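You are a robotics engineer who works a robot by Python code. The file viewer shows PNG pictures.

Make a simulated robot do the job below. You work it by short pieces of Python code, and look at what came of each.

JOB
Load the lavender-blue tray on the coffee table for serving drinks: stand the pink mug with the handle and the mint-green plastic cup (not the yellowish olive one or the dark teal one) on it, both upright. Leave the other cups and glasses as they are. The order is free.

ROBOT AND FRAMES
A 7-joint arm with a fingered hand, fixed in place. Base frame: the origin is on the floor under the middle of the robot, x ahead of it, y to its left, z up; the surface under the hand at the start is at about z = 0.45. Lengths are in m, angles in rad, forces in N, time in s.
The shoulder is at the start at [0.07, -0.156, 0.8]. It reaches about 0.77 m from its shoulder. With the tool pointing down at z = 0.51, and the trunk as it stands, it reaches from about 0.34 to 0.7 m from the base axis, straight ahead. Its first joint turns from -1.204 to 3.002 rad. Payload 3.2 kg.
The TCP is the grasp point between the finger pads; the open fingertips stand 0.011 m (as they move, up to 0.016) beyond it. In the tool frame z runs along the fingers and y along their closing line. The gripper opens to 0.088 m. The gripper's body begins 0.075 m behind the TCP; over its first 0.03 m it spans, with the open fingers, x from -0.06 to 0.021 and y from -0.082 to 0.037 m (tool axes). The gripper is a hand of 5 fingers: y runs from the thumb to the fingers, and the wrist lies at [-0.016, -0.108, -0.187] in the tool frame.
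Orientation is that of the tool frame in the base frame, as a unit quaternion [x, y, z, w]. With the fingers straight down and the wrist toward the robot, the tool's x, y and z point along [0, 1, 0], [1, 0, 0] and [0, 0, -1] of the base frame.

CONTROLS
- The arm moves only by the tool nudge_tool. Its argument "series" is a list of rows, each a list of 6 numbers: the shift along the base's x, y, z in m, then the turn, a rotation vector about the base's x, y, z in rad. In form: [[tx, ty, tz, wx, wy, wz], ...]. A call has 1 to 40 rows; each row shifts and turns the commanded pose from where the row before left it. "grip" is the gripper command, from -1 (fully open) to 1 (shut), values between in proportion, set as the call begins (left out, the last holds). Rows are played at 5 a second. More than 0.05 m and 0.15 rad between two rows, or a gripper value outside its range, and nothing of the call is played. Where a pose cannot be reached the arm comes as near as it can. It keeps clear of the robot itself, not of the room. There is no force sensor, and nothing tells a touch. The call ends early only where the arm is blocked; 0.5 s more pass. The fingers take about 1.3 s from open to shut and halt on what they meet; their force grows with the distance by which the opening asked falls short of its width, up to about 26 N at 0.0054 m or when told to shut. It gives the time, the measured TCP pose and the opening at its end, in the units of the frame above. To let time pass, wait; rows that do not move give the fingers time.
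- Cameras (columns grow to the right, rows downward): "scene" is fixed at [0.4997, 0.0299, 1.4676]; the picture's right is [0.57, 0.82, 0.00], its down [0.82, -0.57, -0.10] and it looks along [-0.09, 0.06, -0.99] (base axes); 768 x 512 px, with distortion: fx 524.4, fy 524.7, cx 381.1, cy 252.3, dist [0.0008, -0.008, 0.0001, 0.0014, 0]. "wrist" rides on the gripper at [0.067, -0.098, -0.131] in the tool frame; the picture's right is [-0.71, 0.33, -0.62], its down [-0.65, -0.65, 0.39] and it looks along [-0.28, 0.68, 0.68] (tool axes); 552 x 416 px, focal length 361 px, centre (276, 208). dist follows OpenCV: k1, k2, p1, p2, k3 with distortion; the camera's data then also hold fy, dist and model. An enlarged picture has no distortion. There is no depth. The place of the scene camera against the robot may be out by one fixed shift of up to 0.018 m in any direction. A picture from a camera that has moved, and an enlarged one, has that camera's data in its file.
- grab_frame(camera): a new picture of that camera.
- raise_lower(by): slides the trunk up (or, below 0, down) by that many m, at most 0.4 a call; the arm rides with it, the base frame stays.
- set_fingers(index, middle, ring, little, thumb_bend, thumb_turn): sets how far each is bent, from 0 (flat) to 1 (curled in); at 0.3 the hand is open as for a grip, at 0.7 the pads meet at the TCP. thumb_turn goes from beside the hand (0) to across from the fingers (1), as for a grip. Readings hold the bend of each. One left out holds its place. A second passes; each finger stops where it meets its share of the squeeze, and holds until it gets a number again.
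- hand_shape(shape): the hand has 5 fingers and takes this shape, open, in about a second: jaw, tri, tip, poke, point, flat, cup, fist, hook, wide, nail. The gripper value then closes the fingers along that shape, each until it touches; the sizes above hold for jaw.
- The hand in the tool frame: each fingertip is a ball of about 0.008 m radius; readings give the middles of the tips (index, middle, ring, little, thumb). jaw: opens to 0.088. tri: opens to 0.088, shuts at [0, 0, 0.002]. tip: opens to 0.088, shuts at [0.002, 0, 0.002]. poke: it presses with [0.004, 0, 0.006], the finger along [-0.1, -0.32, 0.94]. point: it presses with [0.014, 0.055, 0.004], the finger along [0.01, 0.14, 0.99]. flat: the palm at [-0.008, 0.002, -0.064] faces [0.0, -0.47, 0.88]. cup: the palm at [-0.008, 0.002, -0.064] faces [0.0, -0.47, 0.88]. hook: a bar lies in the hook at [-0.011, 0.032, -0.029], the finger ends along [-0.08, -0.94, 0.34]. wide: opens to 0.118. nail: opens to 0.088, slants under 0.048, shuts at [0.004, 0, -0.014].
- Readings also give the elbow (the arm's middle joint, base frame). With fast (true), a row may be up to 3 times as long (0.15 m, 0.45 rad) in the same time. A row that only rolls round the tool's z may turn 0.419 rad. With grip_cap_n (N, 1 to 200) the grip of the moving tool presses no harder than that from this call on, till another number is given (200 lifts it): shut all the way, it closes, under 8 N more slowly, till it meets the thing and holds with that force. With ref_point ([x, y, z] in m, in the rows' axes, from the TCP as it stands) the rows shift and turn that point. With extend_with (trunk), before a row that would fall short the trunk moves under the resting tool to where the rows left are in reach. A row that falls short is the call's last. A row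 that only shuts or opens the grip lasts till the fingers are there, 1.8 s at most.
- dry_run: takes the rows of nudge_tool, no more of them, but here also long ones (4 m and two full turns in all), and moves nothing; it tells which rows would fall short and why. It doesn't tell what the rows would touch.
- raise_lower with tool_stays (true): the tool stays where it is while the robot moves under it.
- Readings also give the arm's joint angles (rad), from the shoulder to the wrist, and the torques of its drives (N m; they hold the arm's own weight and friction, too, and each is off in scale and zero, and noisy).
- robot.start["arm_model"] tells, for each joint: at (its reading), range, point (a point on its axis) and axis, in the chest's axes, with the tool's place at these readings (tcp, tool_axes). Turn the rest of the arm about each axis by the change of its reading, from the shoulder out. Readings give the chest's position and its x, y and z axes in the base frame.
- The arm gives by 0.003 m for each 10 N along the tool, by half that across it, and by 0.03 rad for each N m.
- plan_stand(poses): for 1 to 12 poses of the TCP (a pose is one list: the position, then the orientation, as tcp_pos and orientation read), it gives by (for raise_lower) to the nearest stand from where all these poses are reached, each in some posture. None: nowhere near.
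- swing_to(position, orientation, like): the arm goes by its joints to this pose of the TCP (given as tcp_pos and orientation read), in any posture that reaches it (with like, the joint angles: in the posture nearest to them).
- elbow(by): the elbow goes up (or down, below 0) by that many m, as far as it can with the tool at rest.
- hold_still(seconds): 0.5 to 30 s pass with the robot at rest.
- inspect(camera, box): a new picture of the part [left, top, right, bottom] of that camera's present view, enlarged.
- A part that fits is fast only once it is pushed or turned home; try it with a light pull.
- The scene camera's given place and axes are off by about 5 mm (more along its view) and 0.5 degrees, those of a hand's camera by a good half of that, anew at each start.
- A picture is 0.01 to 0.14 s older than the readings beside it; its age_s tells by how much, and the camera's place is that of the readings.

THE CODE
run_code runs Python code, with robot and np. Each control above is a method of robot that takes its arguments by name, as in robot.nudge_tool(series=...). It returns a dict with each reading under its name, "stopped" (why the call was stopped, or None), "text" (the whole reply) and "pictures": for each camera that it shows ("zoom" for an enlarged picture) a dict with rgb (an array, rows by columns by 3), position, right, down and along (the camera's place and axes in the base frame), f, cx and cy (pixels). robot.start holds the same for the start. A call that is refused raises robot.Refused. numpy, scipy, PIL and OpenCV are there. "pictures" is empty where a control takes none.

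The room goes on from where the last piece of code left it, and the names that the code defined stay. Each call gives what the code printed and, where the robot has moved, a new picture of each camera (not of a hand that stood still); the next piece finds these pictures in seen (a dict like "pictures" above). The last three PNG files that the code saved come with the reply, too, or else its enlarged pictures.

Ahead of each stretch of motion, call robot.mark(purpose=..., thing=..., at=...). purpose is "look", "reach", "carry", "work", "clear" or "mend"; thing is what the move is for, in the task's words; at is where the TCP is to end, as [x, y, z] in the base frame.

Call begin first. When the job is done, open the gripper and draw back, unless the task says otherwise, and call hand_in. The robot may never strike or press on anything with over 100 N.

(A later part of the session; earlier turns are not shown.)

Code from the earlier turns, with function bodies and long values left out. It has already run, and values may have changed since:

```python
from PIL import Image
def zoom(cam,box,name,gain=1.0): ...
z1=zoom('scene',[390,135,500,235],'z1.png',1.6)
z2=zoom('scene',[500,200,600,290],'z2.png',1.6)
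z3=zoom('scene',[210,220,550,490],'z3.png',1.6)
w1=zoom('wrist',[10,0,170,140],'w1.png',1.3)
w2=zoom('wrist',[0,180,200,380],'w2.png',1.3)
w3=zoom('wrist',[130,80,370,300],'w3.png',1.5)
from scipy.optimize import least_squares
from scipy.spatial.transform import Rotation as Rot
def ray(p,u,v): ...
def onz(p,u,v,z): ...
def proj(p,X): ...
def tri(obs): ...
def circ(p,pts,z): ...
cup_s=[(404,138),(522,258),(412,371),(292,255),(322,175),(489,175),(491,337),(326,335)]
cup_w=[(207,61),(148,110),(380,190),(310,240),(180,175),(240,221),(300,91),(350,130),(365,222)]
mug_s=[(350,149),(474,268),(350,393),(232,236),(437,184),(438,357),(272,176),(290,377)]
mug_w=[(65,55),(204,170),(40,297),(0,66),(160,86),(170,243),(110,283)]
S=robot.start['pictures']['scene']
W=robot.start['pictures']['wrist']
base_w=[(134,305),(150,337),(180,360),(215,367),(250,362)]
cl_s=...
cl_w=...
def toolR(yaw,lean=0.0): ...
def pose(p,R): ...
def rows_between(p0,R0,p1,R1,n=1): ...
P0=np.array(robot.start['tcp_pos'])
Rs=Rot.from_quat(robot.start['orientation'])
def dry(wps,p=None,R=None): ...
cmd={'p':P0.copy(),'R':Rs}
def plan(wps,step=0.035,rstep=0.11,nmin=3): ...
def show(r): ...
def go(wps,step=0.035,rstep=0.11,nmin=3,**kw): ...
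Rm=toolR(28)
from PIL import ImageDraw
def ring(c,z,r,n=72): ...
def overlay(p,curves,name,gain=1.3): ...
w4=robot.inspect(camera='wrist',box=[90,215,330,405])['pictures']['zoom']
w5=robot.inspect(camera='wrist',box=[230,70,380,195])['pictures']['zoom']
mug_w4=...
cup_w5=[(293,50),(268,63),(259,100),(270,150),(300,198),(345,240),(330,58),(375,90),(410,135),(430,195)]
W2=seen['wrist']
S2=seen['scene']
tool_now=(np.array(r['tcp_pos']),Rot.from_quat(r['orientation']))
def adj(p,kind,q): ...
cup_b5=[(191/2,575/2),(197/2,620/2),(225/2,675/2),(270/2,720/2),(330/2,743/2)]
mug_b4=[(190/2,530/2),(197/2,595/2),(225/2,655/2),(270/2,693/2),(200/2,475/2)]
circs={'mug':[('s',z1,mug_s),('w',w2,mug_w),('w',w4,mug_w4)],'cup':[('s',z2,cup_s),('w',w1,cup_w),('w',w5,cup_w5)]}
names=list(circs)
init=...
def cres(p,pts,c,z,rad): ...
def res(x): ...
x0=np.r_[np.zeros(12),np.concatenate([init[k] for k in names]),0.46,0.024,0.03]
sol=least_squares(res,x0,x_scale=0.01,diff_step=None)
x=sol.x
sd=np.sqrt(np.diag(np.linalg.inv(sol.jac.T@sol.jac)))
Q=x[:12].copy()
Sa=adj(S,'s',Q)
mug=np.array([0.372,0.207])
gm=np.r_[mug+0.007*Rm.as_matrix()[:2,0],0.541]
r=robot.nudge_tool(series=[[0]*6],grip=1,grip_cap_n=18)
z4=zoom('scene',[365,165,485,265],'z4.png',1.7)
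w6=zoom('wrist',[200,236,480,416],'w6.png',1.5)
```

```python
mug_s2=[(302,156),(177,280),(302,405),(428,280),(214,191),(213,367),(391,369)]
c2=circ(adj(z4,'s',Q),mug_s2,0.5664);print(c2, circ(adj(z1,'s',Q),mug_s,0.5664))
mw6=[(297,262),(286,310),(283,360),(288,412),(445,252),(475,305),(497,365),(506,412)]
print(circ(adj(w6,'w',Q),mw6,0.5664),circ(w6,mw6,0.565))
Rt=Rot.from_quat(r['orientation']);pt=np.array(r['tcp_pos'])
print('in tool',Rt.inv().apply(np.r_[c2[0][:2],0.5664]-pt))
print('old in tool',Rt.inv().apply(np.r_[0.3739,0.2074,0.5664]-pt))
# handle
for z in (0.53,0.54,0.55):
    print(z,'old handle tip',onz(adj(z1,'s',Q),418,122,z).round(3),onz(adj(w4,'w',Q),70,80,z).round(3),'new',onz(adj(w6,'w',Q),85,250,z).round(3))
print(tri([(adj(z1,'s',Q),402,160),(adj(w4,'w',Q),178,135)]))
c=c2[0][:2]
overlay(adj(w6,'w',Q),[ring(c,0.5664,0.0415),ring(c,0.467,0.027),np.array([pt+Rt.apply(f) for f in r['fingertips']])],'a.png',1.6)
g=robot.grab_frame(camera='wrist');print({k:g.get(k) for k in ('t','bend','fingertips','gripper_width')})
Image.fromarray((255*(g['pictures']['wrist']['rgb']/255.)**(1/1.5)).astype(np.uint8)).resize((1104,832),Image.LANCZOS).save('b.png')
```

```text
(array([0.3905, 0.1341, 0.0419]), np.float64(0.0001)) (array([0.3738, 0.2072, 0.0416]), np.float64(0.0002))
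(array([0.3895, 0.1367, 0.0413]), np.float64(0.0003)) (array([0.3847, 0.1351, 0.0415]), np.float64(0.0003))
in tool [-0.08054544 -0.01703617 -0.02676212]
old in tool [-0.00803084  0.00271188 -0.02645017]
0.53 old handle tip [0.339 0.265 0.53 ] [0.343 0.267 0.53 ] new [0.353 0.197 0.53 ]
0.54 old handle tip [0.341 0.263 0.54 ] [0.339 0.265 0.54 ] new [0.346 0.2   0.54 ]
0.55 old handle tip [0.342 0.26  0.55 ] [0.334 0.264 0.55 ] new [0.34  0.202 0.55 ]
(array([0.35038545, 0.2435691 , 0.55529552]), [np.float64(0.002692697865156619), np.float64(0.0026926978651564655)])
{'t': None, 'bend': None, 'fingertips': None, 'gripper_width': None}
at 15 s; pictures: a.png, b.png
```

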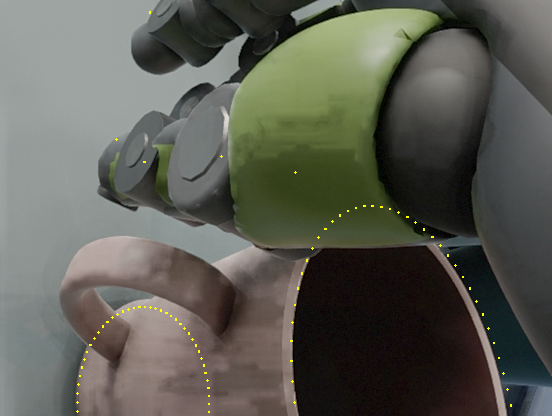

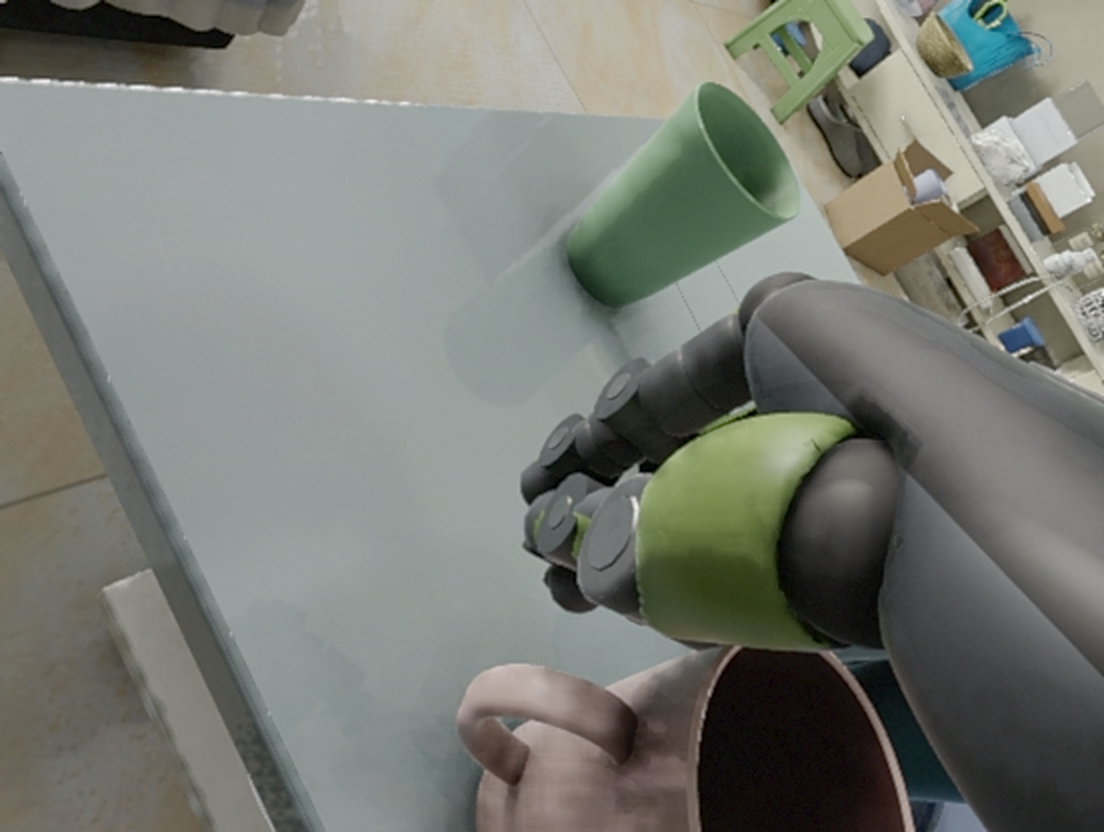

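```python
ft3=np.array([[0.0088, 0.0643, -0.0106], [-0.0089, 0.0667, -0.0057], [-0.0278, 0.0659, -0.01], [-0.0486, 0.0594, -0.0289], [-0.0001, -0.0674, -0.0049]])
def balls(p,pt,Rt,ft,rad=0.008):
    out=[]
    for f in ft:
        c=pt+Rt.apply(f);d=c-p['position'];d/=np.linalg.norm(d)
        a=np.cross(d,[0,0,1]);a/=np.linalg.norm(a);b=np.cross(d,a)
        t=np.linspace(0,2*np.pi,30)[:,None]
        out.append(c+rad*(np.cos(t)*a+np.sin(t)*b))
    return out
def up(p,k,box=None):
    o=dict(p);im=Image.fromarray(p['rgb'])
    if box is None: box=(0,0,im.width,im.height)
    im=im.crop(box);im=im.resize((im.width*k,im.height*k),Image.LANCZOS)
    o['rgb']=np.array(im);o['f']=p['f']*k;o['cx']=(p['cx']-box[0])*k;o['cy']=(p['cy']-box[1])*k
    if 'fy' in p:o['fy']=p['fy']*k
    return o
def overlay2(p,sets,name,gain=1.6):
    im=Image.fromarray((255*(p['rgb']/255.)**(1/gain)).astype(np.uint8));d=ImageDraw.Draw(im)
    for pp,curves,col in sets:
        for c in curves:
            for u,v in proj(pp,c): d.ellipse([u-1,v-1,u+1,v+1],fill=col)
    im.save(name)
A=up(W2,3,(180,100,460,416))
overlay2(A,[(A,balls(A,*tool_now,ft3),(255,255,0)),(adj(A,'w',Q),balls(A,*tool_now,ft3),(255,0,0))],'a.png')
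B=up(W,3,(180,100,460,416));ft0=np.array(robot.start['fingertips'])
overlay2(B,[(B,balls(B,P0,Rs,ft0),(255,255,0)),(adj(B,'w',Q),balls(B,P0,Rs,ft0),(255,0,0))],'b.png')
C=up(S2,8,(400,130,510,230))
overlay2(C,[(adj(C,'s',Q),balls(C,*tool_now,ft3)+[ring([0.3739,0.2074],0.5664,0.0415)],(255,0,0))],'c.png')
```

```text
at 15 s; pictures: a.png, b.png, c.png
```

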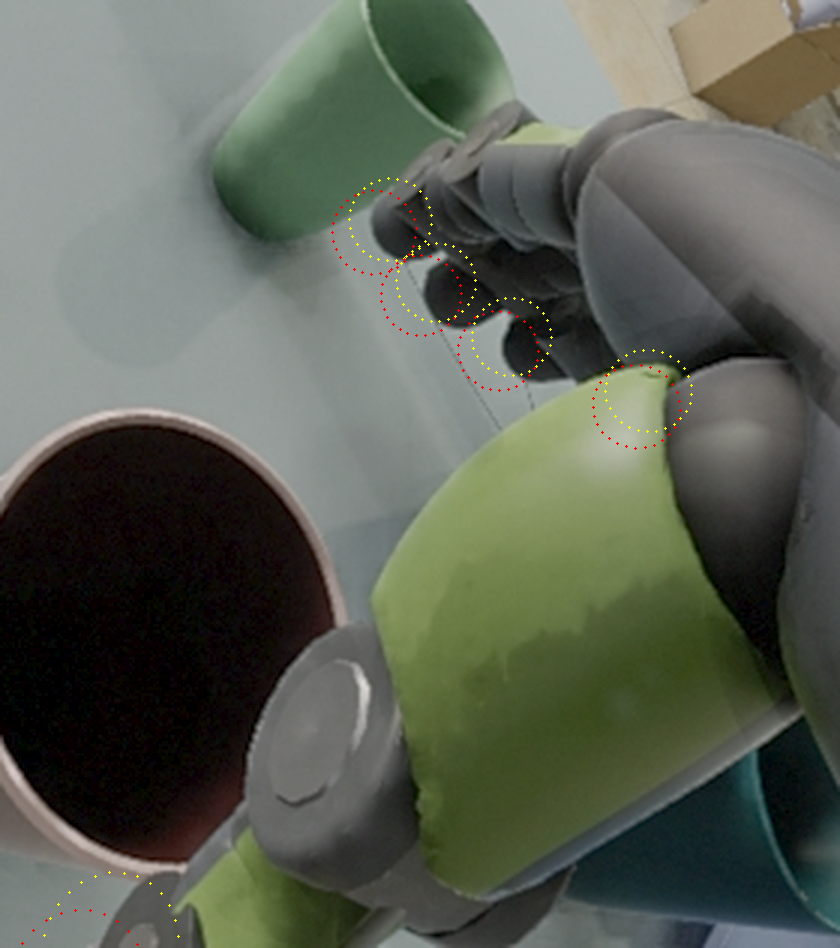

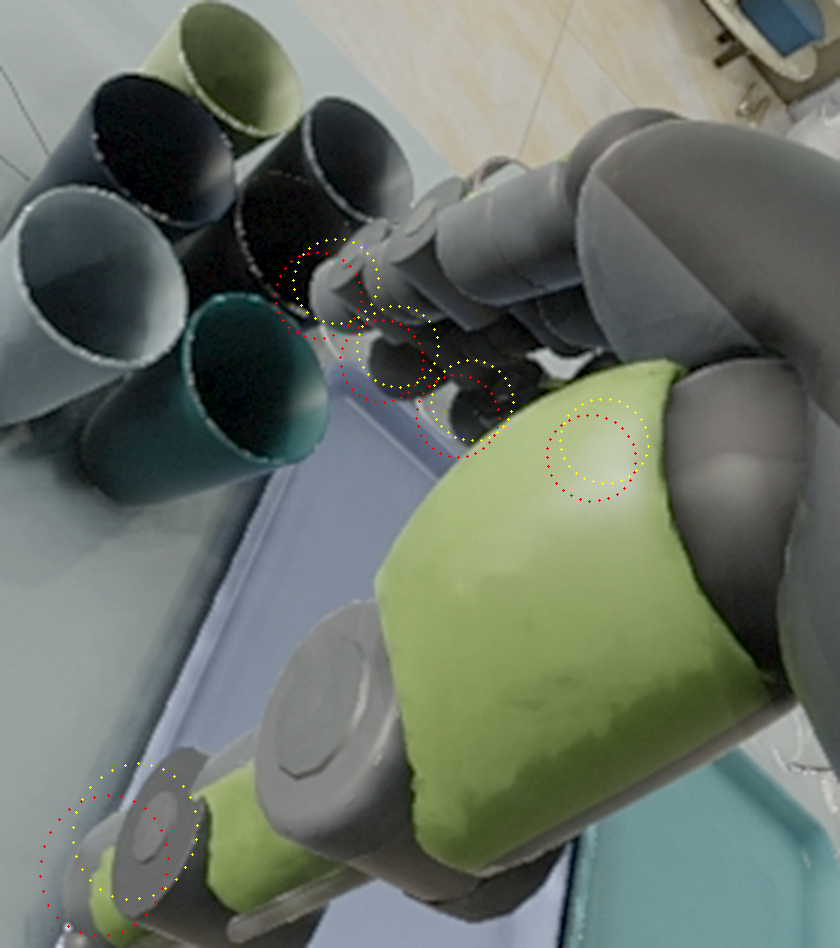

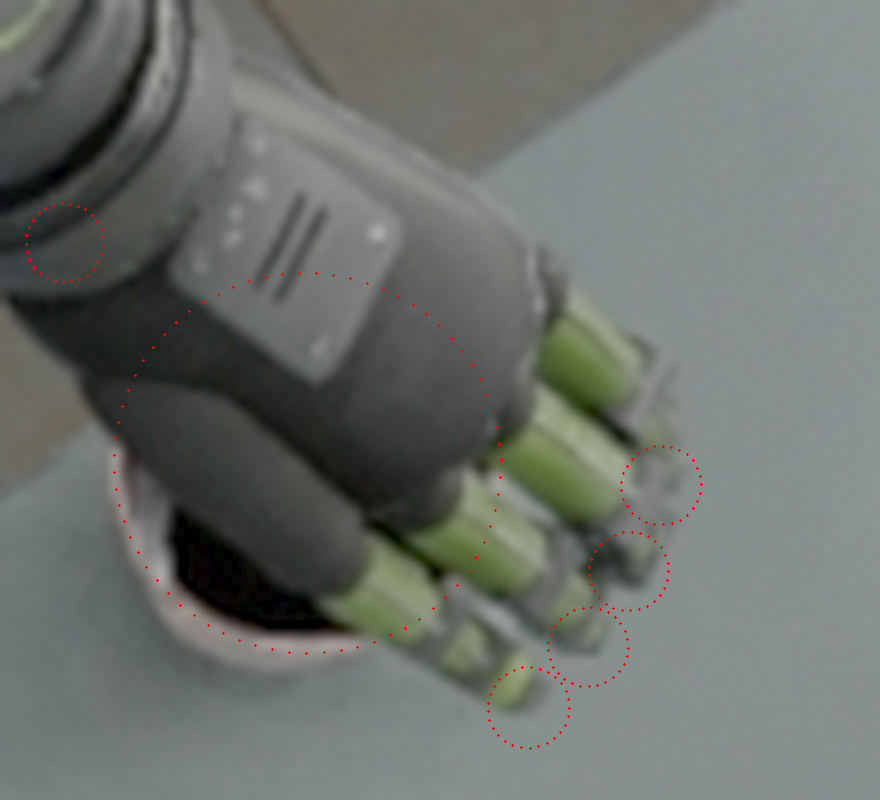

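```python
def on_toolx(p,pt,Rt,u,v,x):
    o=Rt.inv().apply(p['position']-pt);d=Rt.inv().apply(ray(p,u,v))
    return (o+d*(x-o[0])/d[0]).round(4)
for n,uv,xx in [('tip',(340,292),0.0095),('DIP',(372,240),0.017),('PIP',(422,220),0.018),('MCP',(620,160),0.012),('thumb tip',(110,880),0.0),('thumb IP',(155,825),0.009),('thumb MP',(320,705),0.012),('thumb base',(735,470),0.008)]:
    print('jaw',n,on_toolx(B,P0,Rs,*uv,xx))
for n,uv,xx in [('tip',(402,228),0.0088),('DIP',(430,163),0.017),('PIP',(487,140),0.018),('thumb IP',(140,945),0.009),('thumb MP',(320,730),0.012)]:
    print('wide',n,on_toolx(A,*tool_now,*uv,xx))
Wn=g['pictures']['wrist']
Wb=up(Wn,2)
cup_wn=[(708,84),(696,105),(712,150),(745,195),(783,220),(799,198),(780,150),(745,103)]
cup_bn=[(567,250),(575,275),(595,298),(615,306)]
circs['cup']=[('s',z2,cup_s),('w',w1,cup_w),('w',w5,cup_w5),('w',Wb,cup_wn)]
circs['mug2']=[('s',z4,mug_s2),('w',w6,mw6)];init['mug2']=[0.387,0.135,0.565,0.0415]
names=list(circs)
tips=[(A,'w',tool_now,ft3[0],(402,228)),(A,'w',tool_now,ft3[1],(457,295)),(A,'w',tool_now,ft3[2],(535,348)),(B,'w',(P0,Rs),ft0[0],(341,292)),(B,'w',(P0,Rs),ft0[1],(402,365)),(B,'w',(P0,Rs),ft0[2],(482,412)),
      (C,'s',tool_now,ft3[3],(518,683)),(C,'s',tool_now,ft3[2],(580,625)),(C,'s',tool_now,ft3[1],(630,555))]
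def res2(x):
    o=[res(x)];q=x[:12]
    for p,k,(pt_,Rt_),f,uv in tips:
        X=pt_+Rt_.apply(f);dist=np.linalg.norm(X-p['position'])
        o.append((proj(adj(p,k,q),X)[0]-uv)/p['f']*dist/0.002)
    i=names.index('mug2');o.append([(x[14+4*i]-x[14])/0.0003,(x[15+4*i]-x[15])/0.0002])
    o.append(cres(adj(Wb,'w',q),cup_bn,x[16:18],x[-3],x[-2]))
    return np.concatenate(o)
x0=np.r_[np.zeros(12),np.concatenate([init[k] for k in names]),0.46,0.024,0.03]
sol=least_squares(res2,x0,x_scale=0.01,loss='soft_l1')
x=sol.x;sd=np.sqrt(np.diag(np.linalg.inv(sol.jac.T@sol.jac)))
print('rms',np.sqrt(np.mean(sol.fun**2)));print(x[:12].round(4))
for i,k in enumerate(names): print(k,x[12+4*i:16+4*i].round(4),sd[12+4*i:16+4*i].round(4))
print(x[-3:].round(4),sd[-3:].round(4))
Q2=x[:12].copy()
print('first grip, mug in tool',Rt.inv().apply(x[12:15]-pt).round(4))
```

```text
jaw tip [ 0.0095  0.0455 -0.0035]
jaw DIP [ 0.017   0.0392 -0.0226]
jaw PIP [ 0.018   0.0319 -0.038 ]
jaw MCP [ 0.012   0.0269 -0.0707]
jaw thumb tip [ 0.     -0.0581  0.0039]
jaw thumb IP [ 0.009  -0.0574 -0.0187]
jaw thumb MP [ 0.012  -0.0489 -0.0465]
jaw thumb base [ 0.008  -0.0311 -0.0881]
wide tip [ 0.0088  0.0572 -0.0165]
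wide DIP [ 0.017   0.055  -0.0323]
wide PIP [ 0.018   0.0456 -0.049 ]
wide thumb IP [ 0.009  -0.0713 -0.0271]
wide thumb MP [ 0.012  -0.0528 -0.0493]
rms 0.8729735917015019
[-0.0081 -0.0168 -0.0162  0.0001 -0.0037  0.0021 -0.001  -0.0022  0.0094
  0.001   0.0002  0.0015]
mug [0.3773 0.2092 0.5564 0.0422] [0.001  0.0007 0.0015 0.0002]
cup [0.5722 0.3155 0.5522 0.0353] [0.0015 0.001  0.0014 0.0003]
grey [0.5386 0.1326 0.5536 0.0352] [0.0019 0.001  0.0025 0.0005]
teal [0.5512 0.0611 0.5534 0.0351] [0.0021 0.0013 0.0025 0.0005]
navy [0.6099 0.1424 0.554  0.035 ] [0.0023 0.0012 0.0024 0.0005]
olive [0.6834 0.1369 0.5535 0.0345] [0.0027 0.0014 0.0026 0.0006]
mug2 [0.3942 0.1361 0.5564 0.0424] [0.0012 0.0009 0.0014 0.0003]
[0.4556 0.0236 0.0277] [0.0017 0.0007 0.0005]
first grip, mug in tool [-0.0081  0.0065 -0.0165]
at 15 s; pictures: none, as the robot has not moved
```

```python
z5=zoom('scene',[365,165,485,265],'z5.png',1.7)
overlay(adj(z5,'s',Q2),[ring([0.3942,0.1361],0.5564,0.0424)],'z5.png',1.7)
z6=zoom('scene',[215,235,455,485],'z6.png',1.7)
mug=np.array([0.3935,0.136])
for yaw,lean in [(10,70),(0,70),(-10,70)]:
    Rg=toolR(yaw,lean);d=np.array([-np.sin(np.radians(yaw)),np.cos(np.radians(yaw)),0])
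    G=np.r_[mug,0.527]+0.006*d
    for pyaw in (-20,-35):
        Rp=toolR(pyaw,lean)
        wps=[([0.364,0.221,0.585],Rm),(G-0.03*d+[0,0,0.105],Rg),(G,Rg),(G+[0,0,0.05],Rg),([0.43,-0.01,0.585],toolR((yaw+pyaw)/2,lean)),([0.595,-0.12,0.57],Rp),([0.595,-0.12,0.531],Rp)]
        print(yaw,lean,pyaw,dry(wps,cmd['p'],cmd['R']))
```

```text
z5.png (512, 768, 3) {'position': array([0.4997, 0.0299, 1.4676]), 'right': array([0.5689, 0.8224, 0.    ]), 'down': array([ 0.818 , -0.5659, -0.1034]), 'along': array([-0.0851,  0.0588, -0.9946]), 'f': 2685.6, 'cx': 159.4, 'cy': 446.8, 'age_s': 0.091}
z6.png (512, 768, 3) {'position': array([0.4997, 0.0299, 1.4676]), 'right': array([0.5689, 0.8224, 0.    ]), 'down': array([ 0.818 , -0.5659, -0.1034]), 'along': array([-0.0851,  0.0588, -0.9946]), 'f': 1073.4, 'cx': 478.7, 'cy': 35.4, 'age_s': 0.091}
10 70 -20 every row is in reach
fingertips at the last pose, as now bent (base frame): [[0.613, -0.121, 0.538], [0.596, -0.121, 0.522], [0.601, -0.131, 0.506], [0.597, -0.148, 0.495], [0.601, -0.123, 0.536]]
10 70 -35 every row is in reach
fingertips at the last pose, as now bent (base frame): [[0.612, -0.126, 0.538], [0.596, -0.121, 0.522], [0.598, -0.133, 0.506], [0.59, -0.147, 0.495], [0.6, -0.125, 0.536]]
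0 70 -20 every row is in reach
fingertips at the last pose, as now bent (base frame): [[0.613, -0.121, 0.538], [0.596, -0.121, 0.522], [0.601, -0.131, 0.506], [0.597, -0.148, 0.495], [0.601, -0.123, 0.536]]
0 70 -35 every row is in reach
fingertips at the last pose, as now bent (base frame): [[0.612, -0.126, 0.538], [0.596, -0.121, 0.522], [0.598, -0.133, 0.506], [0.59, -0.147, 0.495], [0.6, -0.125, 0.536]]
-10 70 -20 every row is in reach
fingertips at the last pose, as now bent (base frame): [[0.613, -0.121, 0.538], [0.596, -0.121, 0.522], [0.601, -0.131, 0.506], [0.597, -0.148, 0.495], [0.601, -0.123, 0.536]]
-10 70 -35 every row is in reach
fingertips at the last pose, as now bent (base frame): [[0.612, -0.126, 0.538], [0.596, -0.121, 0.522], [0.598, -0.133, 0.506], [0.59, -0.147, 0.495], [0.6, -0.125, 0.536]]
at 15 s; pictures: scene, wrist, z5.png, z6.png
```

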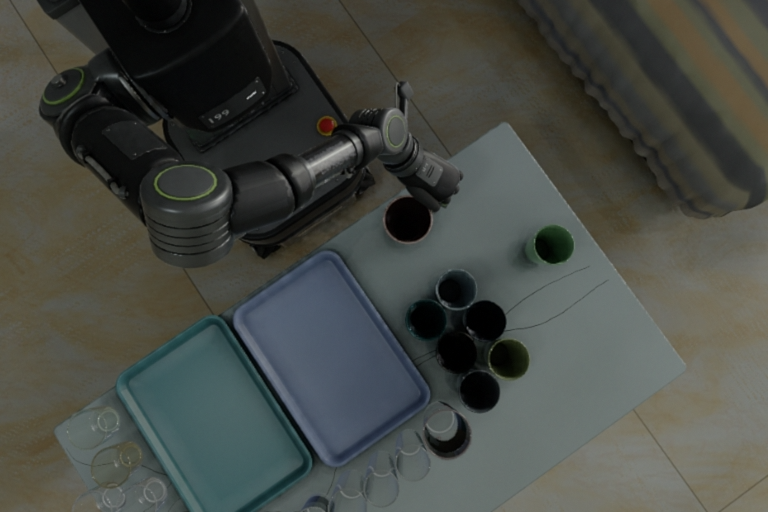

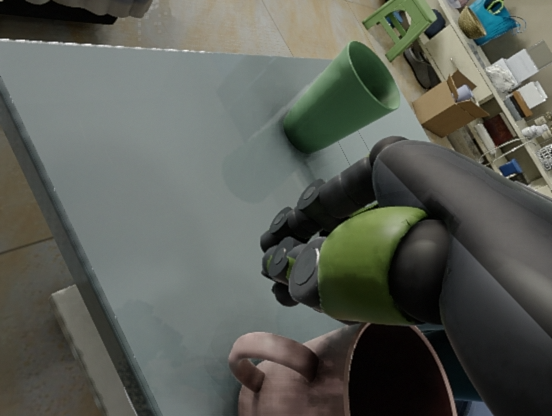

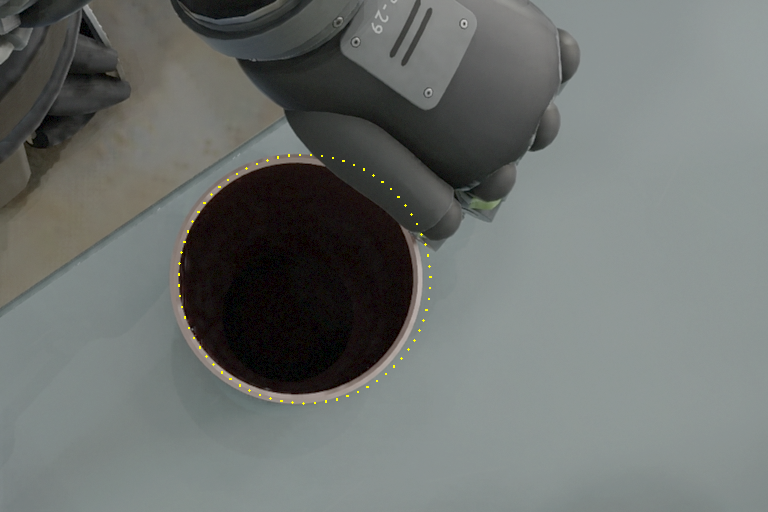

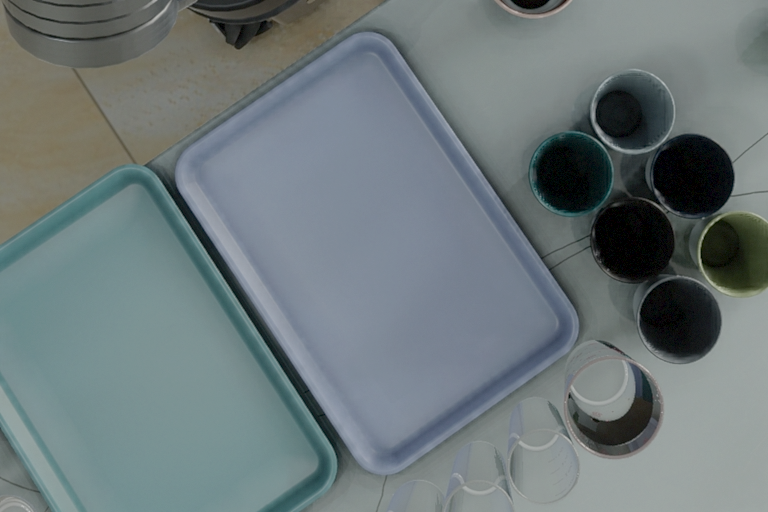

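```python
mug=np.array([0.392,0.134])
yaw=0;Rg=toolR(yaw,70);d=np.array([0,1.,0])
G=np.r_[mug,0.527]+0.005*d
robot.mark(purpose='mend',thing='pink mug',at=G.tolist())
xt=Rm.as_matrix()[:,0]
r=go([(cmd['p']+0.006*xt+[0,0,0.008],Rm),(cmd['p']+0.008*xt+[0,0,0.052],Rm)],step=0.03)
r=go([(G-0.03*d+[0,0,0.10],Rg)],grip=-1,rstep=0.125);show(r)
```

```text
rows 5 cmd [0.365  0.2202 0.593 ] err [-0.0005  0.0007 -0.0005] rot err [ 0.003  0.005 -0.   ]
rows 14 cmd [0.392 0.109 0.627] err [-0.0012  0.0006  0.0001] rot err [ 0.006 -0.     0.003]
stopped None
t 20.6
tcp_pos [0.3908, 0.1096, 0.6271]
orientation [0.577, 0.579, 0.407, -0.408]
gripper_width 0.1177
shape wide
bend [0.2, 0.21, 0.18, 0.08, 0.0, 0.97]
fingertips [[0.0088, 0.0651, -0.0113], [-0.0102, 0.0673, -0.0061], [-0.0282, 0.0671, -0.0111], [-0.0481, 0.0586, -0.0296], [0.0001, -0.0673, -0.0039]]
joint angles [1.332, 1.033, 1.293, 2.382, -0.3, 0.506, -0.227]
joint torques [7.5, -0.01, 7.14, 2.72, -0.53, -0.19, 0.01]
elbow [0.2132, -0.3539, 0.7564]
chest position [-0.0003, -0.0011, 0.7992]
at 21 s; pictures: scene, wrist
```

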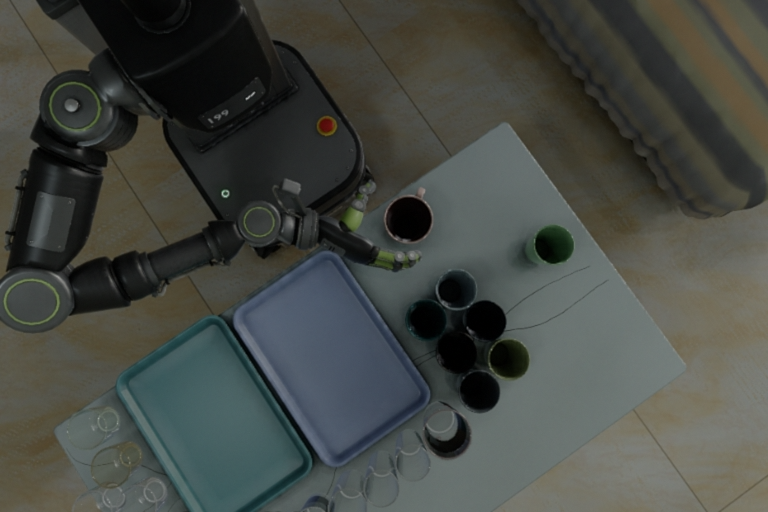

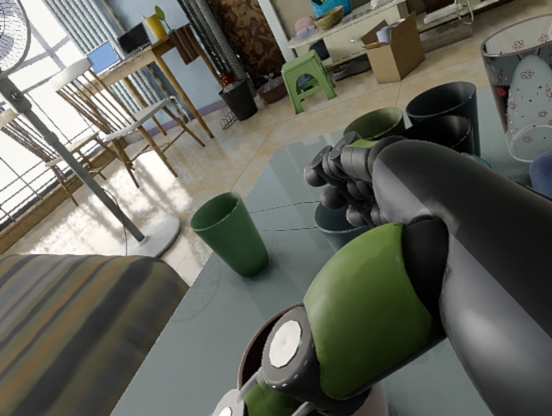

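```python
T3=(np.array(r['tcp_pos']),Rot.from_quat(r['orientation']));ft4=np.array(r['fingertips'])
z7=robot.inspect(camera='scene',box=[300,170,450,280])['pictures']['zoom']
overlay2(z7,[(adj(z7,'s',Q2),balls(z7,*T3,ft4[[0,1,4]])+[ring(mug,0.5564,0.0424)],(255,255,0))],'a.png',1.9)
w8=robot.inspect(camera='wrist',box=[170,170,300,290])['pictures']['zoom']
overlay2(w8,[(adj(w8,'w',Q2),[ring([0.5722,0.3155],0.5522,0.0353),ring([0.5722,0.3155],0.4556,0.0236)],(255,255,0)),(adj(w8,'w',Q),[ring([0.5655,0.3124],0.563,0.035),ring([0.5655,0.3124],0.467,0.0231)],(255,0,0))],'b.png',1.5)
w9=robot.inspect(camera='wrist',box=[200,266,400,416])['pictures']['zoom']
overlay2(w9,[(adj(w9,'w',Q2),[ring(mug,0.5564,0.0424)],(255,255,0))],'c.png',1.7)
```

```text
at 21 s; pictures: a.png, b.png, c.png
```

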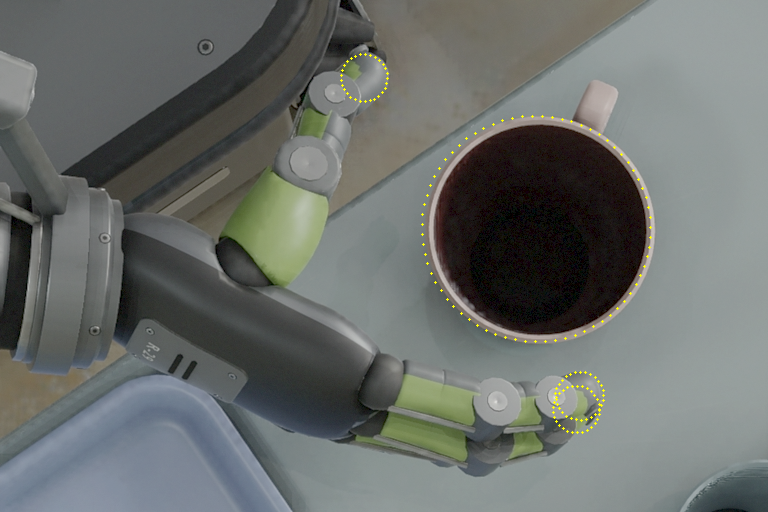

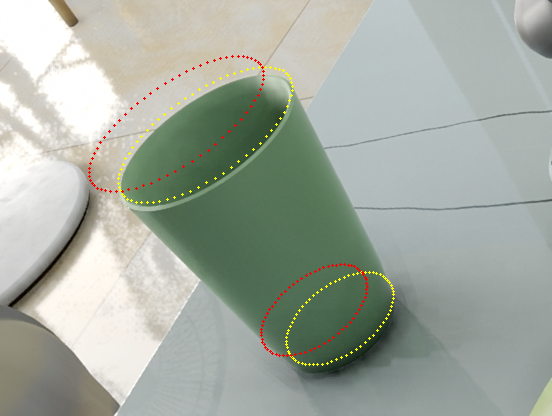

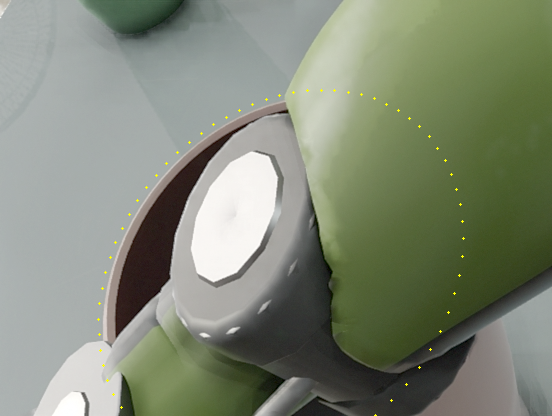

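```python
mug=np.array([0.393,0.135])
G=np.array([0.3938,0.1385,0.526])
robot.mark(purpose='reach',thing='pink mug',at=G.tolist())
r=go([(G+[0,-0.012,0.035],Rg),(G,Rg)],step=0.028)
z8=robot.inspect(camera='scene',box=[320,170,470,280])['pictures']['zoom']
overlay2(z8,[(adj(z8,'s',Q2),[ring(mug,0.555,0.0424)],(255,255,0))],'a.png',1.9)
show(r)
```

```text
rows 7 cmd [0.3938 0.1385 0.526 ] err [0.0016 0.0016 0.0005] rot err [ 0.007 -0.001  0.004]
stopped None
t 22.4
tcp_pos [0.3954, 0.1401, 0.5265]
orientation [0.576, 0.579, 0.407, -0.408]
gripper_width 0.1177
shape wide
bend [0.2, 0.21, 0.18, 0.08, 0.0, 0.97]
fingertips [[0.0088, 0.0651, -0.0113], [-0.0102, 0.0673, -0.0061], [-0.0282, 0.0671, -0.0111], [-0.0481, 0.0586, -0.0296], [0.0001, -0.0673, -0.0039]]
joint angles [0.962, 0.812, 1.374, 2.072, -0.716, 0.501, -0.051]
joint torques [7.95, -0.49, 6.87, 4.12, -0.38, 0.12, -0.07]
elbow [0.2238, -0.3173, 0.6858]
chest position [-0.0002, -0.001, 0.7988]
at 22 s; pictures: scene, wrist, a.png
```

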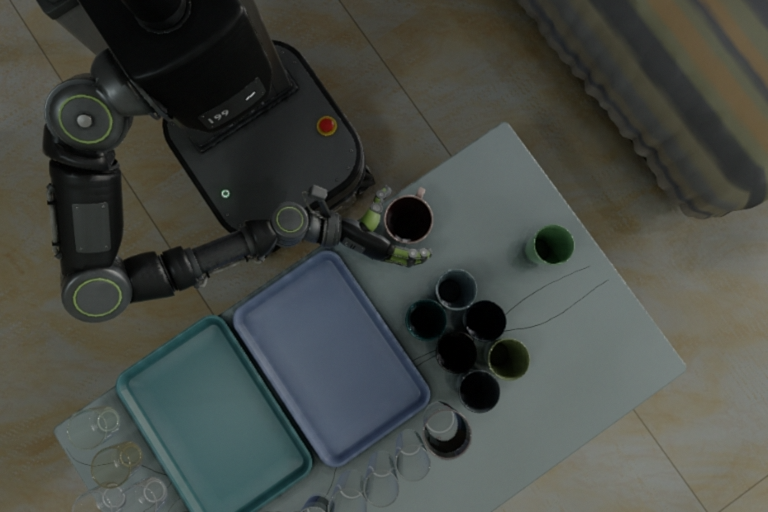

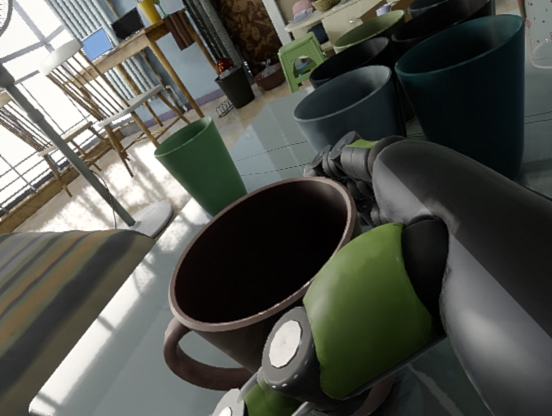

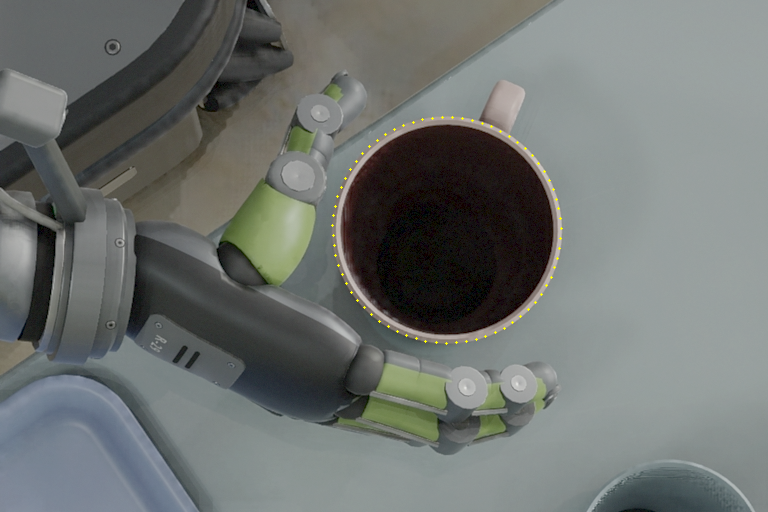

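```python
r=robot.nudge_tool(series=[[0]*6],grip=1-0.064/0.059,grip_cap_n=12);show(r)
z9=robot.inspect(camera='scene',box=[320,170,470,280])['pictures']['zoom']
overlay2(z9,[(adj(z9,'s',Q2),[ring(mug,0.555,0.0424)],(255,255,0))],'a.png',1.9)
```

```text
stopped None
t 23.9
tcp_pos [0.3956, 0.14, 0.5268]
orientation [0.577, 0.579, 0.407, -0.407]
gripper_width 0.0712
shape wide
bend [0.38, 0.42, 0.42, 0.42, 0.35, 0.98]
fingertips [[0.0094, 0.0435, 0.0011], [-0.0094, 0.0388, 0.0027], [-0.0268, 0.0392, -0.0005], [-0.0454, 0.0384, -0.0165], [-0.0012, -0.0511, 0.0017]]
joint angles [0.963, 0.812, 1.372, 2.072, -0.714, 0.503, -0.054]
joint torques [7.73, -0.25, 6.62, 4.32, -0.46, -0.04, 0.0]
elbow [0.2221, -0.3188, 0.6854]
chest position [-0.0002, -0.0009, 0.7989]
at 24 s; pictures: scene, wrist, a.png
```

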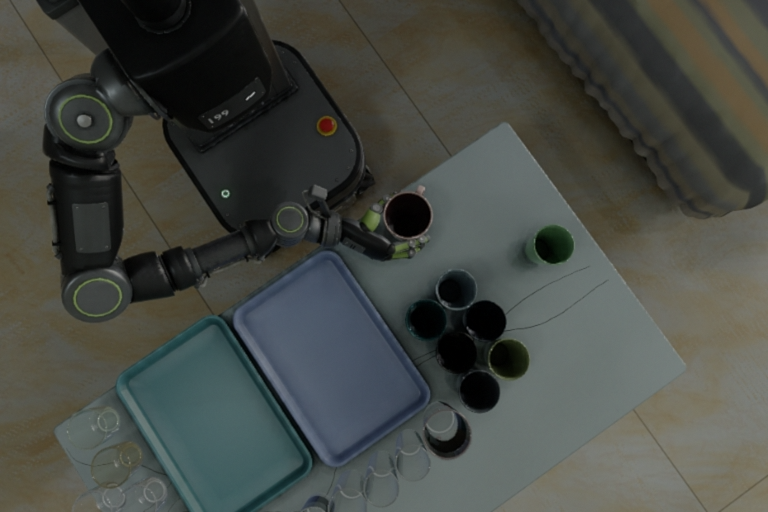

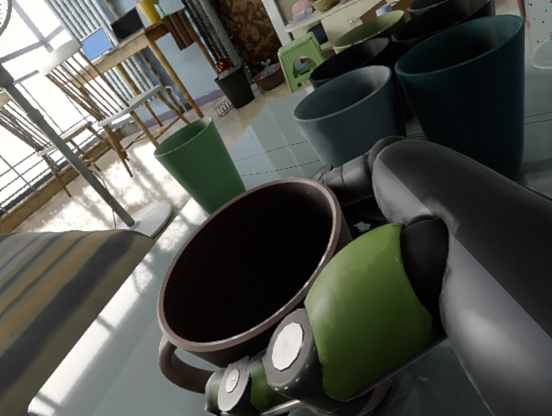

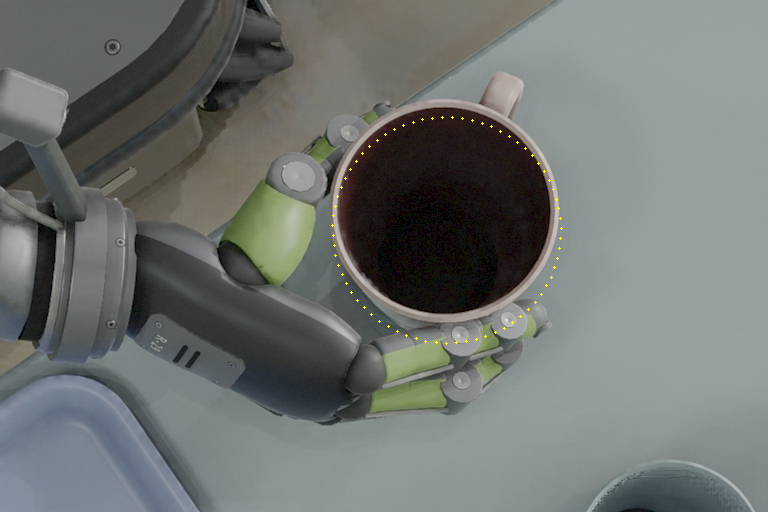

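```python
r=robot.nudge_tool(series=[[0]*6],grip=1-0.050/0.059,grip_cap_n=14);show(r)
z9=robot.inspect(camera='scene',box=[320,170,470,280])['pictures']['zoom']
overlay2(z9,[(adj(z9,'s',Q2),[ring(mug,0.555,0.0424)],(255,255,0))],'a.png',1.9)
w10=zoom('wrist',[140,160,420,370],'b.png',1.6)
```

```text
stopped None
t 24.5
tcp_pos [0.3956, 0.14, 0.5269]
orientation [0.577, 0.579, 0.407, -0.407]
gripper_width 0.0709
shape wide
bend [0.39, 0.45, 0.46, 0.48, 0.34, 0.98]
fingertips [[0.0089, 0.0404, 0.0009], [-0.0101, 0.0368, 0.0036], [-0.0266, 0.0355, -0.0003], [-0.0459, 0.0332, -0.0137], [-0.0012, -0.0511, 0.0017]]
joint angles [0.963, 0.812, 1.372, 2.072, -0.714, 0.503, -0.054]
joint torques [7.33, -0.02, 6.44, 4.19, -0.42, -0.07, -0.01]
elbow [0.2221, -0.3188, 0.6854]
chest position [-0.0003, -0.0009, 0.7989]
b.png (416, 552, 3) {'position': array([0.2966, 0.0403, 0.6359]), 'right': array([ 0.3356, -0.8241, -0.4562]), 'down': array([-0.6525,  0.146 , -0.7436]), 'along': array([ 0.6794,  0.5472, -0.4888]), 'f': 711.8, 'cx': 268.1, 'cy': 95.6, 'age_s': 0.074}
at 25 s; pictures: scene, wrist, a.png, b.png
```

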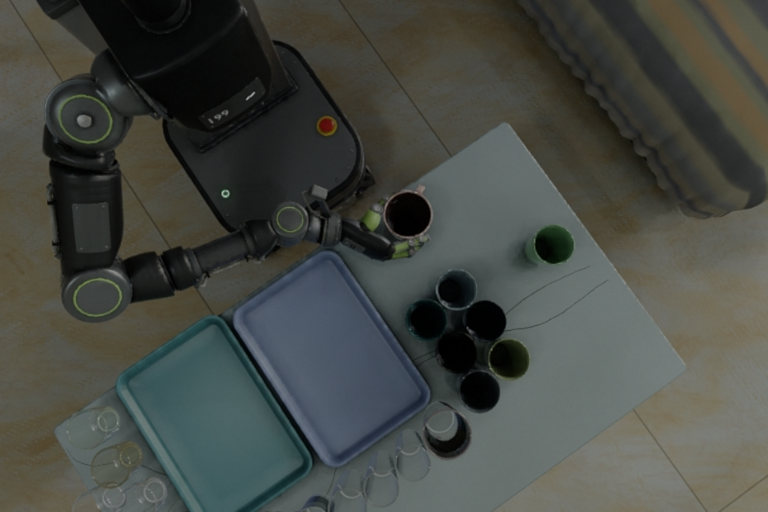

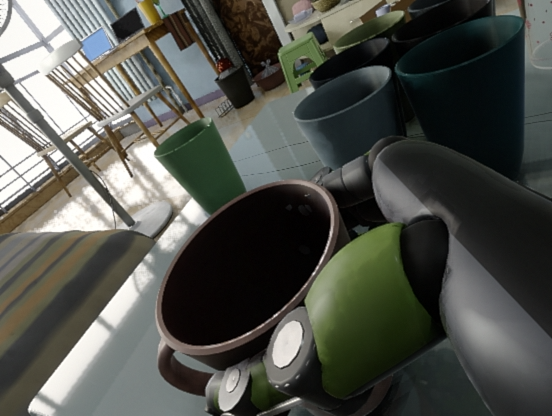

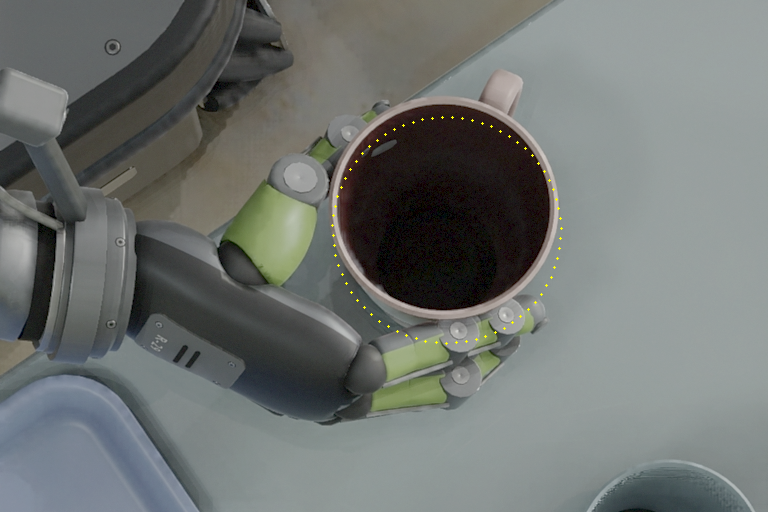

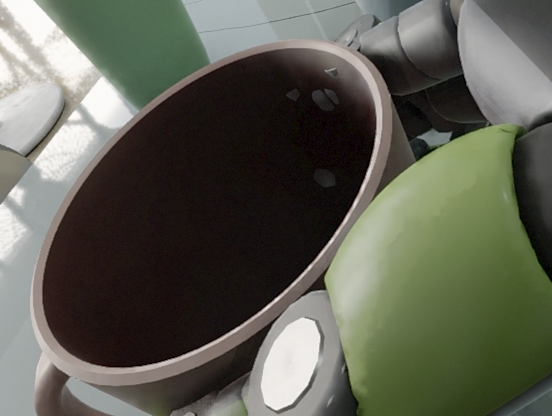

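```python
T_grasp=(np.array(r['tcp_pos']),Rot.from_quat(r['orientation']))
robot.mark(purpose='carry',thing='pink mug',at=[0.595,-0.12,0.53])
r=go([(G+[0,-0.004,0.055],Rg)],step=0.025);show(r)
T4=(np.array(r['tcp_pos']),Rot.from_quat(r['orientation']))
z10=zoom('scene',[320,160,470,270],'a.png',1.9)
w11=zoom('wrist',[140,160,420,370],'b.png',1.6)
w12=zoom('wrist',[140,206,420,416],'c.png',1.8)
```

```text
rows 6 cmd [0.3938 0.1345 0.581 ] err [-0.0003  0.0011 -0.0009] rot err [ 0.003 -0.002  0.   ]
stopped None
t 26.0
tcp_pos [0.3935, 0.1356, 0.5801]
orientation [0.578, 0.579, 0.407, -0.406]
gripper_width 0.0706
shape wide
bend [0.39, 0.45, 0.46, 0.48, 0.34, 0.98]
fingertips [[0.0089, 0.0404, 0.0009], [-0.0104, 0.0347, 0.0046], [-0.0269, 0.0344, -0.0003], [-0.0459, 0.0332, -0.0137], [0.0006, -0.0513, 0.0025]]
joint angles [1.154, 0.88, 1.328, 2.232, -0.468, 0.545, -0.169]
joint torques [8.56, -0.52, 7.55, 3.89, -0.54, -0.11, 0.04]
elbow [0.2303, -0.3306, 0.7187]
chest position [-0.0002, -0.0009, 0.7989]
a.png (512, 768, 3) {'position': array([0.4997, 0.0299, 1.4676]), 'right': array([0.5689, 0.8224, 0.    ]), 'down': array([ 0.818 , -0.5659, -0.1034]), 'along': array([-0.0851,  0.0588, -0.9946]), 'f': 2441.6, 'cx': 319.5, 'cy': 429.7, 'age_s': 0.076}
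b.png (416, 552, 3) {'position': array([0.2959, 0.0356, 0.6888]), 'right': array([ 0.3332, -0.8268, -0.4533]), 'down': array([-0.653 ,  0.1445, -0.7435]), 'along': array([ 0.6802,  0.5438, -0.4916]), 'f': 711.8, 'cx': 268.1, 'cy': 95.6, 'age_s': 0.075}
c.png (416, 552, 3) {'position': array([0.2959, 0.0356, 0.6888]), 'right': array([ 0.3332, -0.8268, -0.4533]), 'down': array([-0.653 ,  0.1445, -0.7435]), 'along': array([ 0.6802,  0.5438, -0.4916]), 'f': 711.8, 'cx': 268.1, 'cy': 5.9, 'age_s': 0.075}
at 26 s; pictures: scene, wrist, a.png, b.png, c.png
```

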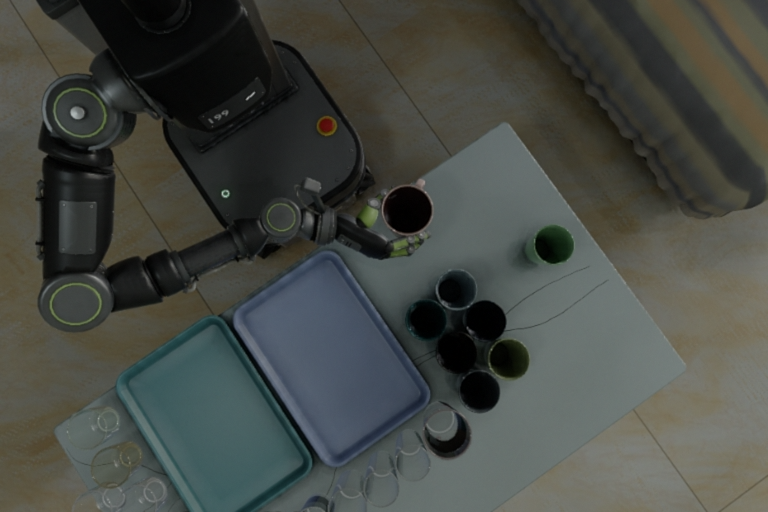

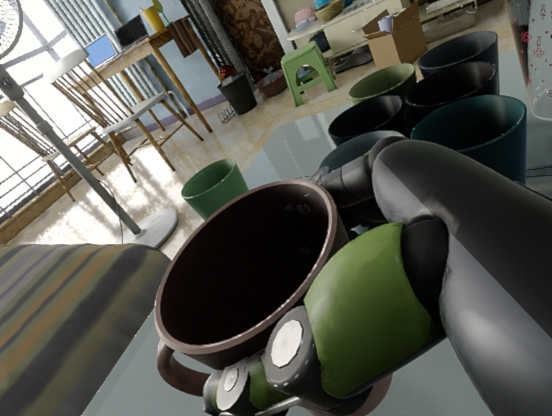

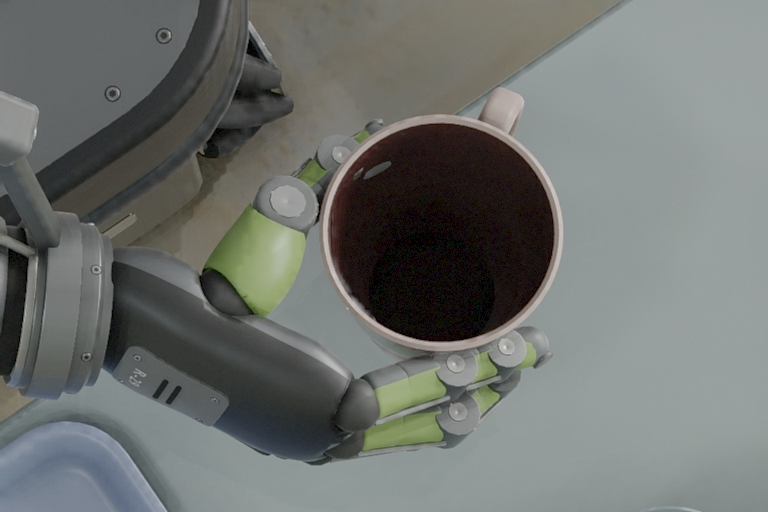

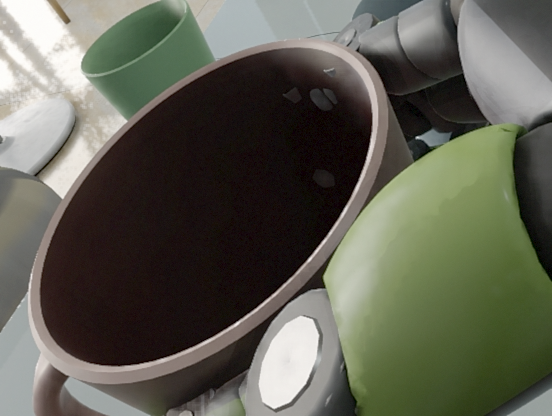

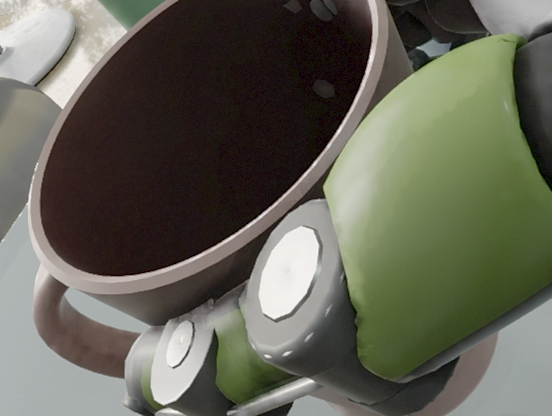

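```python
def ring3(c,n,rad,m=721):
    n=np.array(n,float);n/=np.linalg.norm(n);a=np.cross(n,[0,1,0]);a/=np.linalg.norm(a);b=np.cross(n,a)
    t=np.linspace(0,2*np.pi,m)[:,None];return np.array(c)+rad*(np.cos(t)*a+np.sin(t)*b)
def cres3(p,pts,C3):
    C=proj(p,C3);out=[]
    for u,v in pts:
        dd=np.linalg.norm(C-[u,v],axis=1);i=min(dd.argmin(),len(C)-2)
        t=C[i+1]-C[i];t/=np.linalg.norm(t);out.append(t[0]*(v-C[i,1])-t[1]*(u-C[i,0]))
    return np.array(out)
s_pts=[(441,115),(321,236),(563,232),(441,351),(356,150),(526,149),(527,317),(356,319)]
w_pts=[(300,40),(240,52),(160,96),(80,178),(36,258),(30,310),(45,350),(100,377),(170,364),(250,320),(320,262),(375,178),(388,110),(355,53)]
za,wa=adj(z10,'s',Q2),adj(w11,'w',Q2)
f=lambda q:np.r_[cres3(za,s_pts,ring3(q[:3],[q[3],q[4],1],q[5])),0.5*cres3(wa,w_pts,ring3(q[:3],[q[3],q[4],1],q[5]))]
s=least_squares(f,[0.385,0.133,0.61,0,0,0.0424],x_scale=0.01);print(s.x.round(4),np.abs(s.fun).max())
print('bottom now',onz(za,432,290,s.x[2]-0.093).round(4))
z8a=adj(z8,'s',Q2);print('upright: rim',onz(z8a,447,229,0.555).round(4),'bottom',onz(z8a,437,264,0.555-0.093).round(4))
overlay2(w11,[(wa,[ring3(s.x[:3],[s.x[3],s.x[4],1],s.x[5],90)],(255,255,0))],'a.png')
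z6a=adj(z6,'s',Q2)
for n,uv in dict(a=(372,48),b=(196,182),c=(385,452),d=(562,322)).items(): print('floor',n,onz(z6a,*uv,0.457).round(3))
for n,uv in dict(a=(375,30),b=(175,180),c=(382,476),d=(581,325)).items(): print('rim',n,onz(z6a,*uv,0.475).round(3))
for n,uv in dict(tall=(614,407),g1=(543,466),g2=(480,505),black=(632,240),dk=(679,320)).items(): print(n,onz(z6a,*uv,0.555).round(3),onz(z6a,*uv,0.60).round(3))
```

```text
[ 0.3856  0.1346  0.6092 -0.0488  0.0453  0.0423] 2.555716089884094
bottom now [0.3897 0.1324 0.5162]
upright: rim [0.3927 0.1351 0.555 ] bottom [0.392  0.1361 0.462 ]
floor a [ 0.357 -0.019  0.457]
floor b [ 0.367 -0.222  0.457]
floor c [ 0.665 -0.214  0.457]
floor d [ 0.662 -0.018  0.457]
rim a [ 0.348 -0.007  0.475]
rim b [ 0.357 -0.232  0.475]
rim c [ 0.677 -0.223  0.475]
rim d [ 0.671 -0.005  0.475]
tall [ 0.724 -0.019  0.555] [ 0.712 -0.018  0.6  ]
g1 [ 0.729 -0.093  0.555] [ 0.717 -0.088  0.6  ]
g2 [ 0.725 -0.152  0.555] [ 0.713 -0.144  0.6  ]
black [0.624 0.07  0.555] [0.617 0.068 0.6  ]
dk [0.698 0.064 0.555] [0.688 0.062 0.6  ]
at 26 s; pictures: a.png
```

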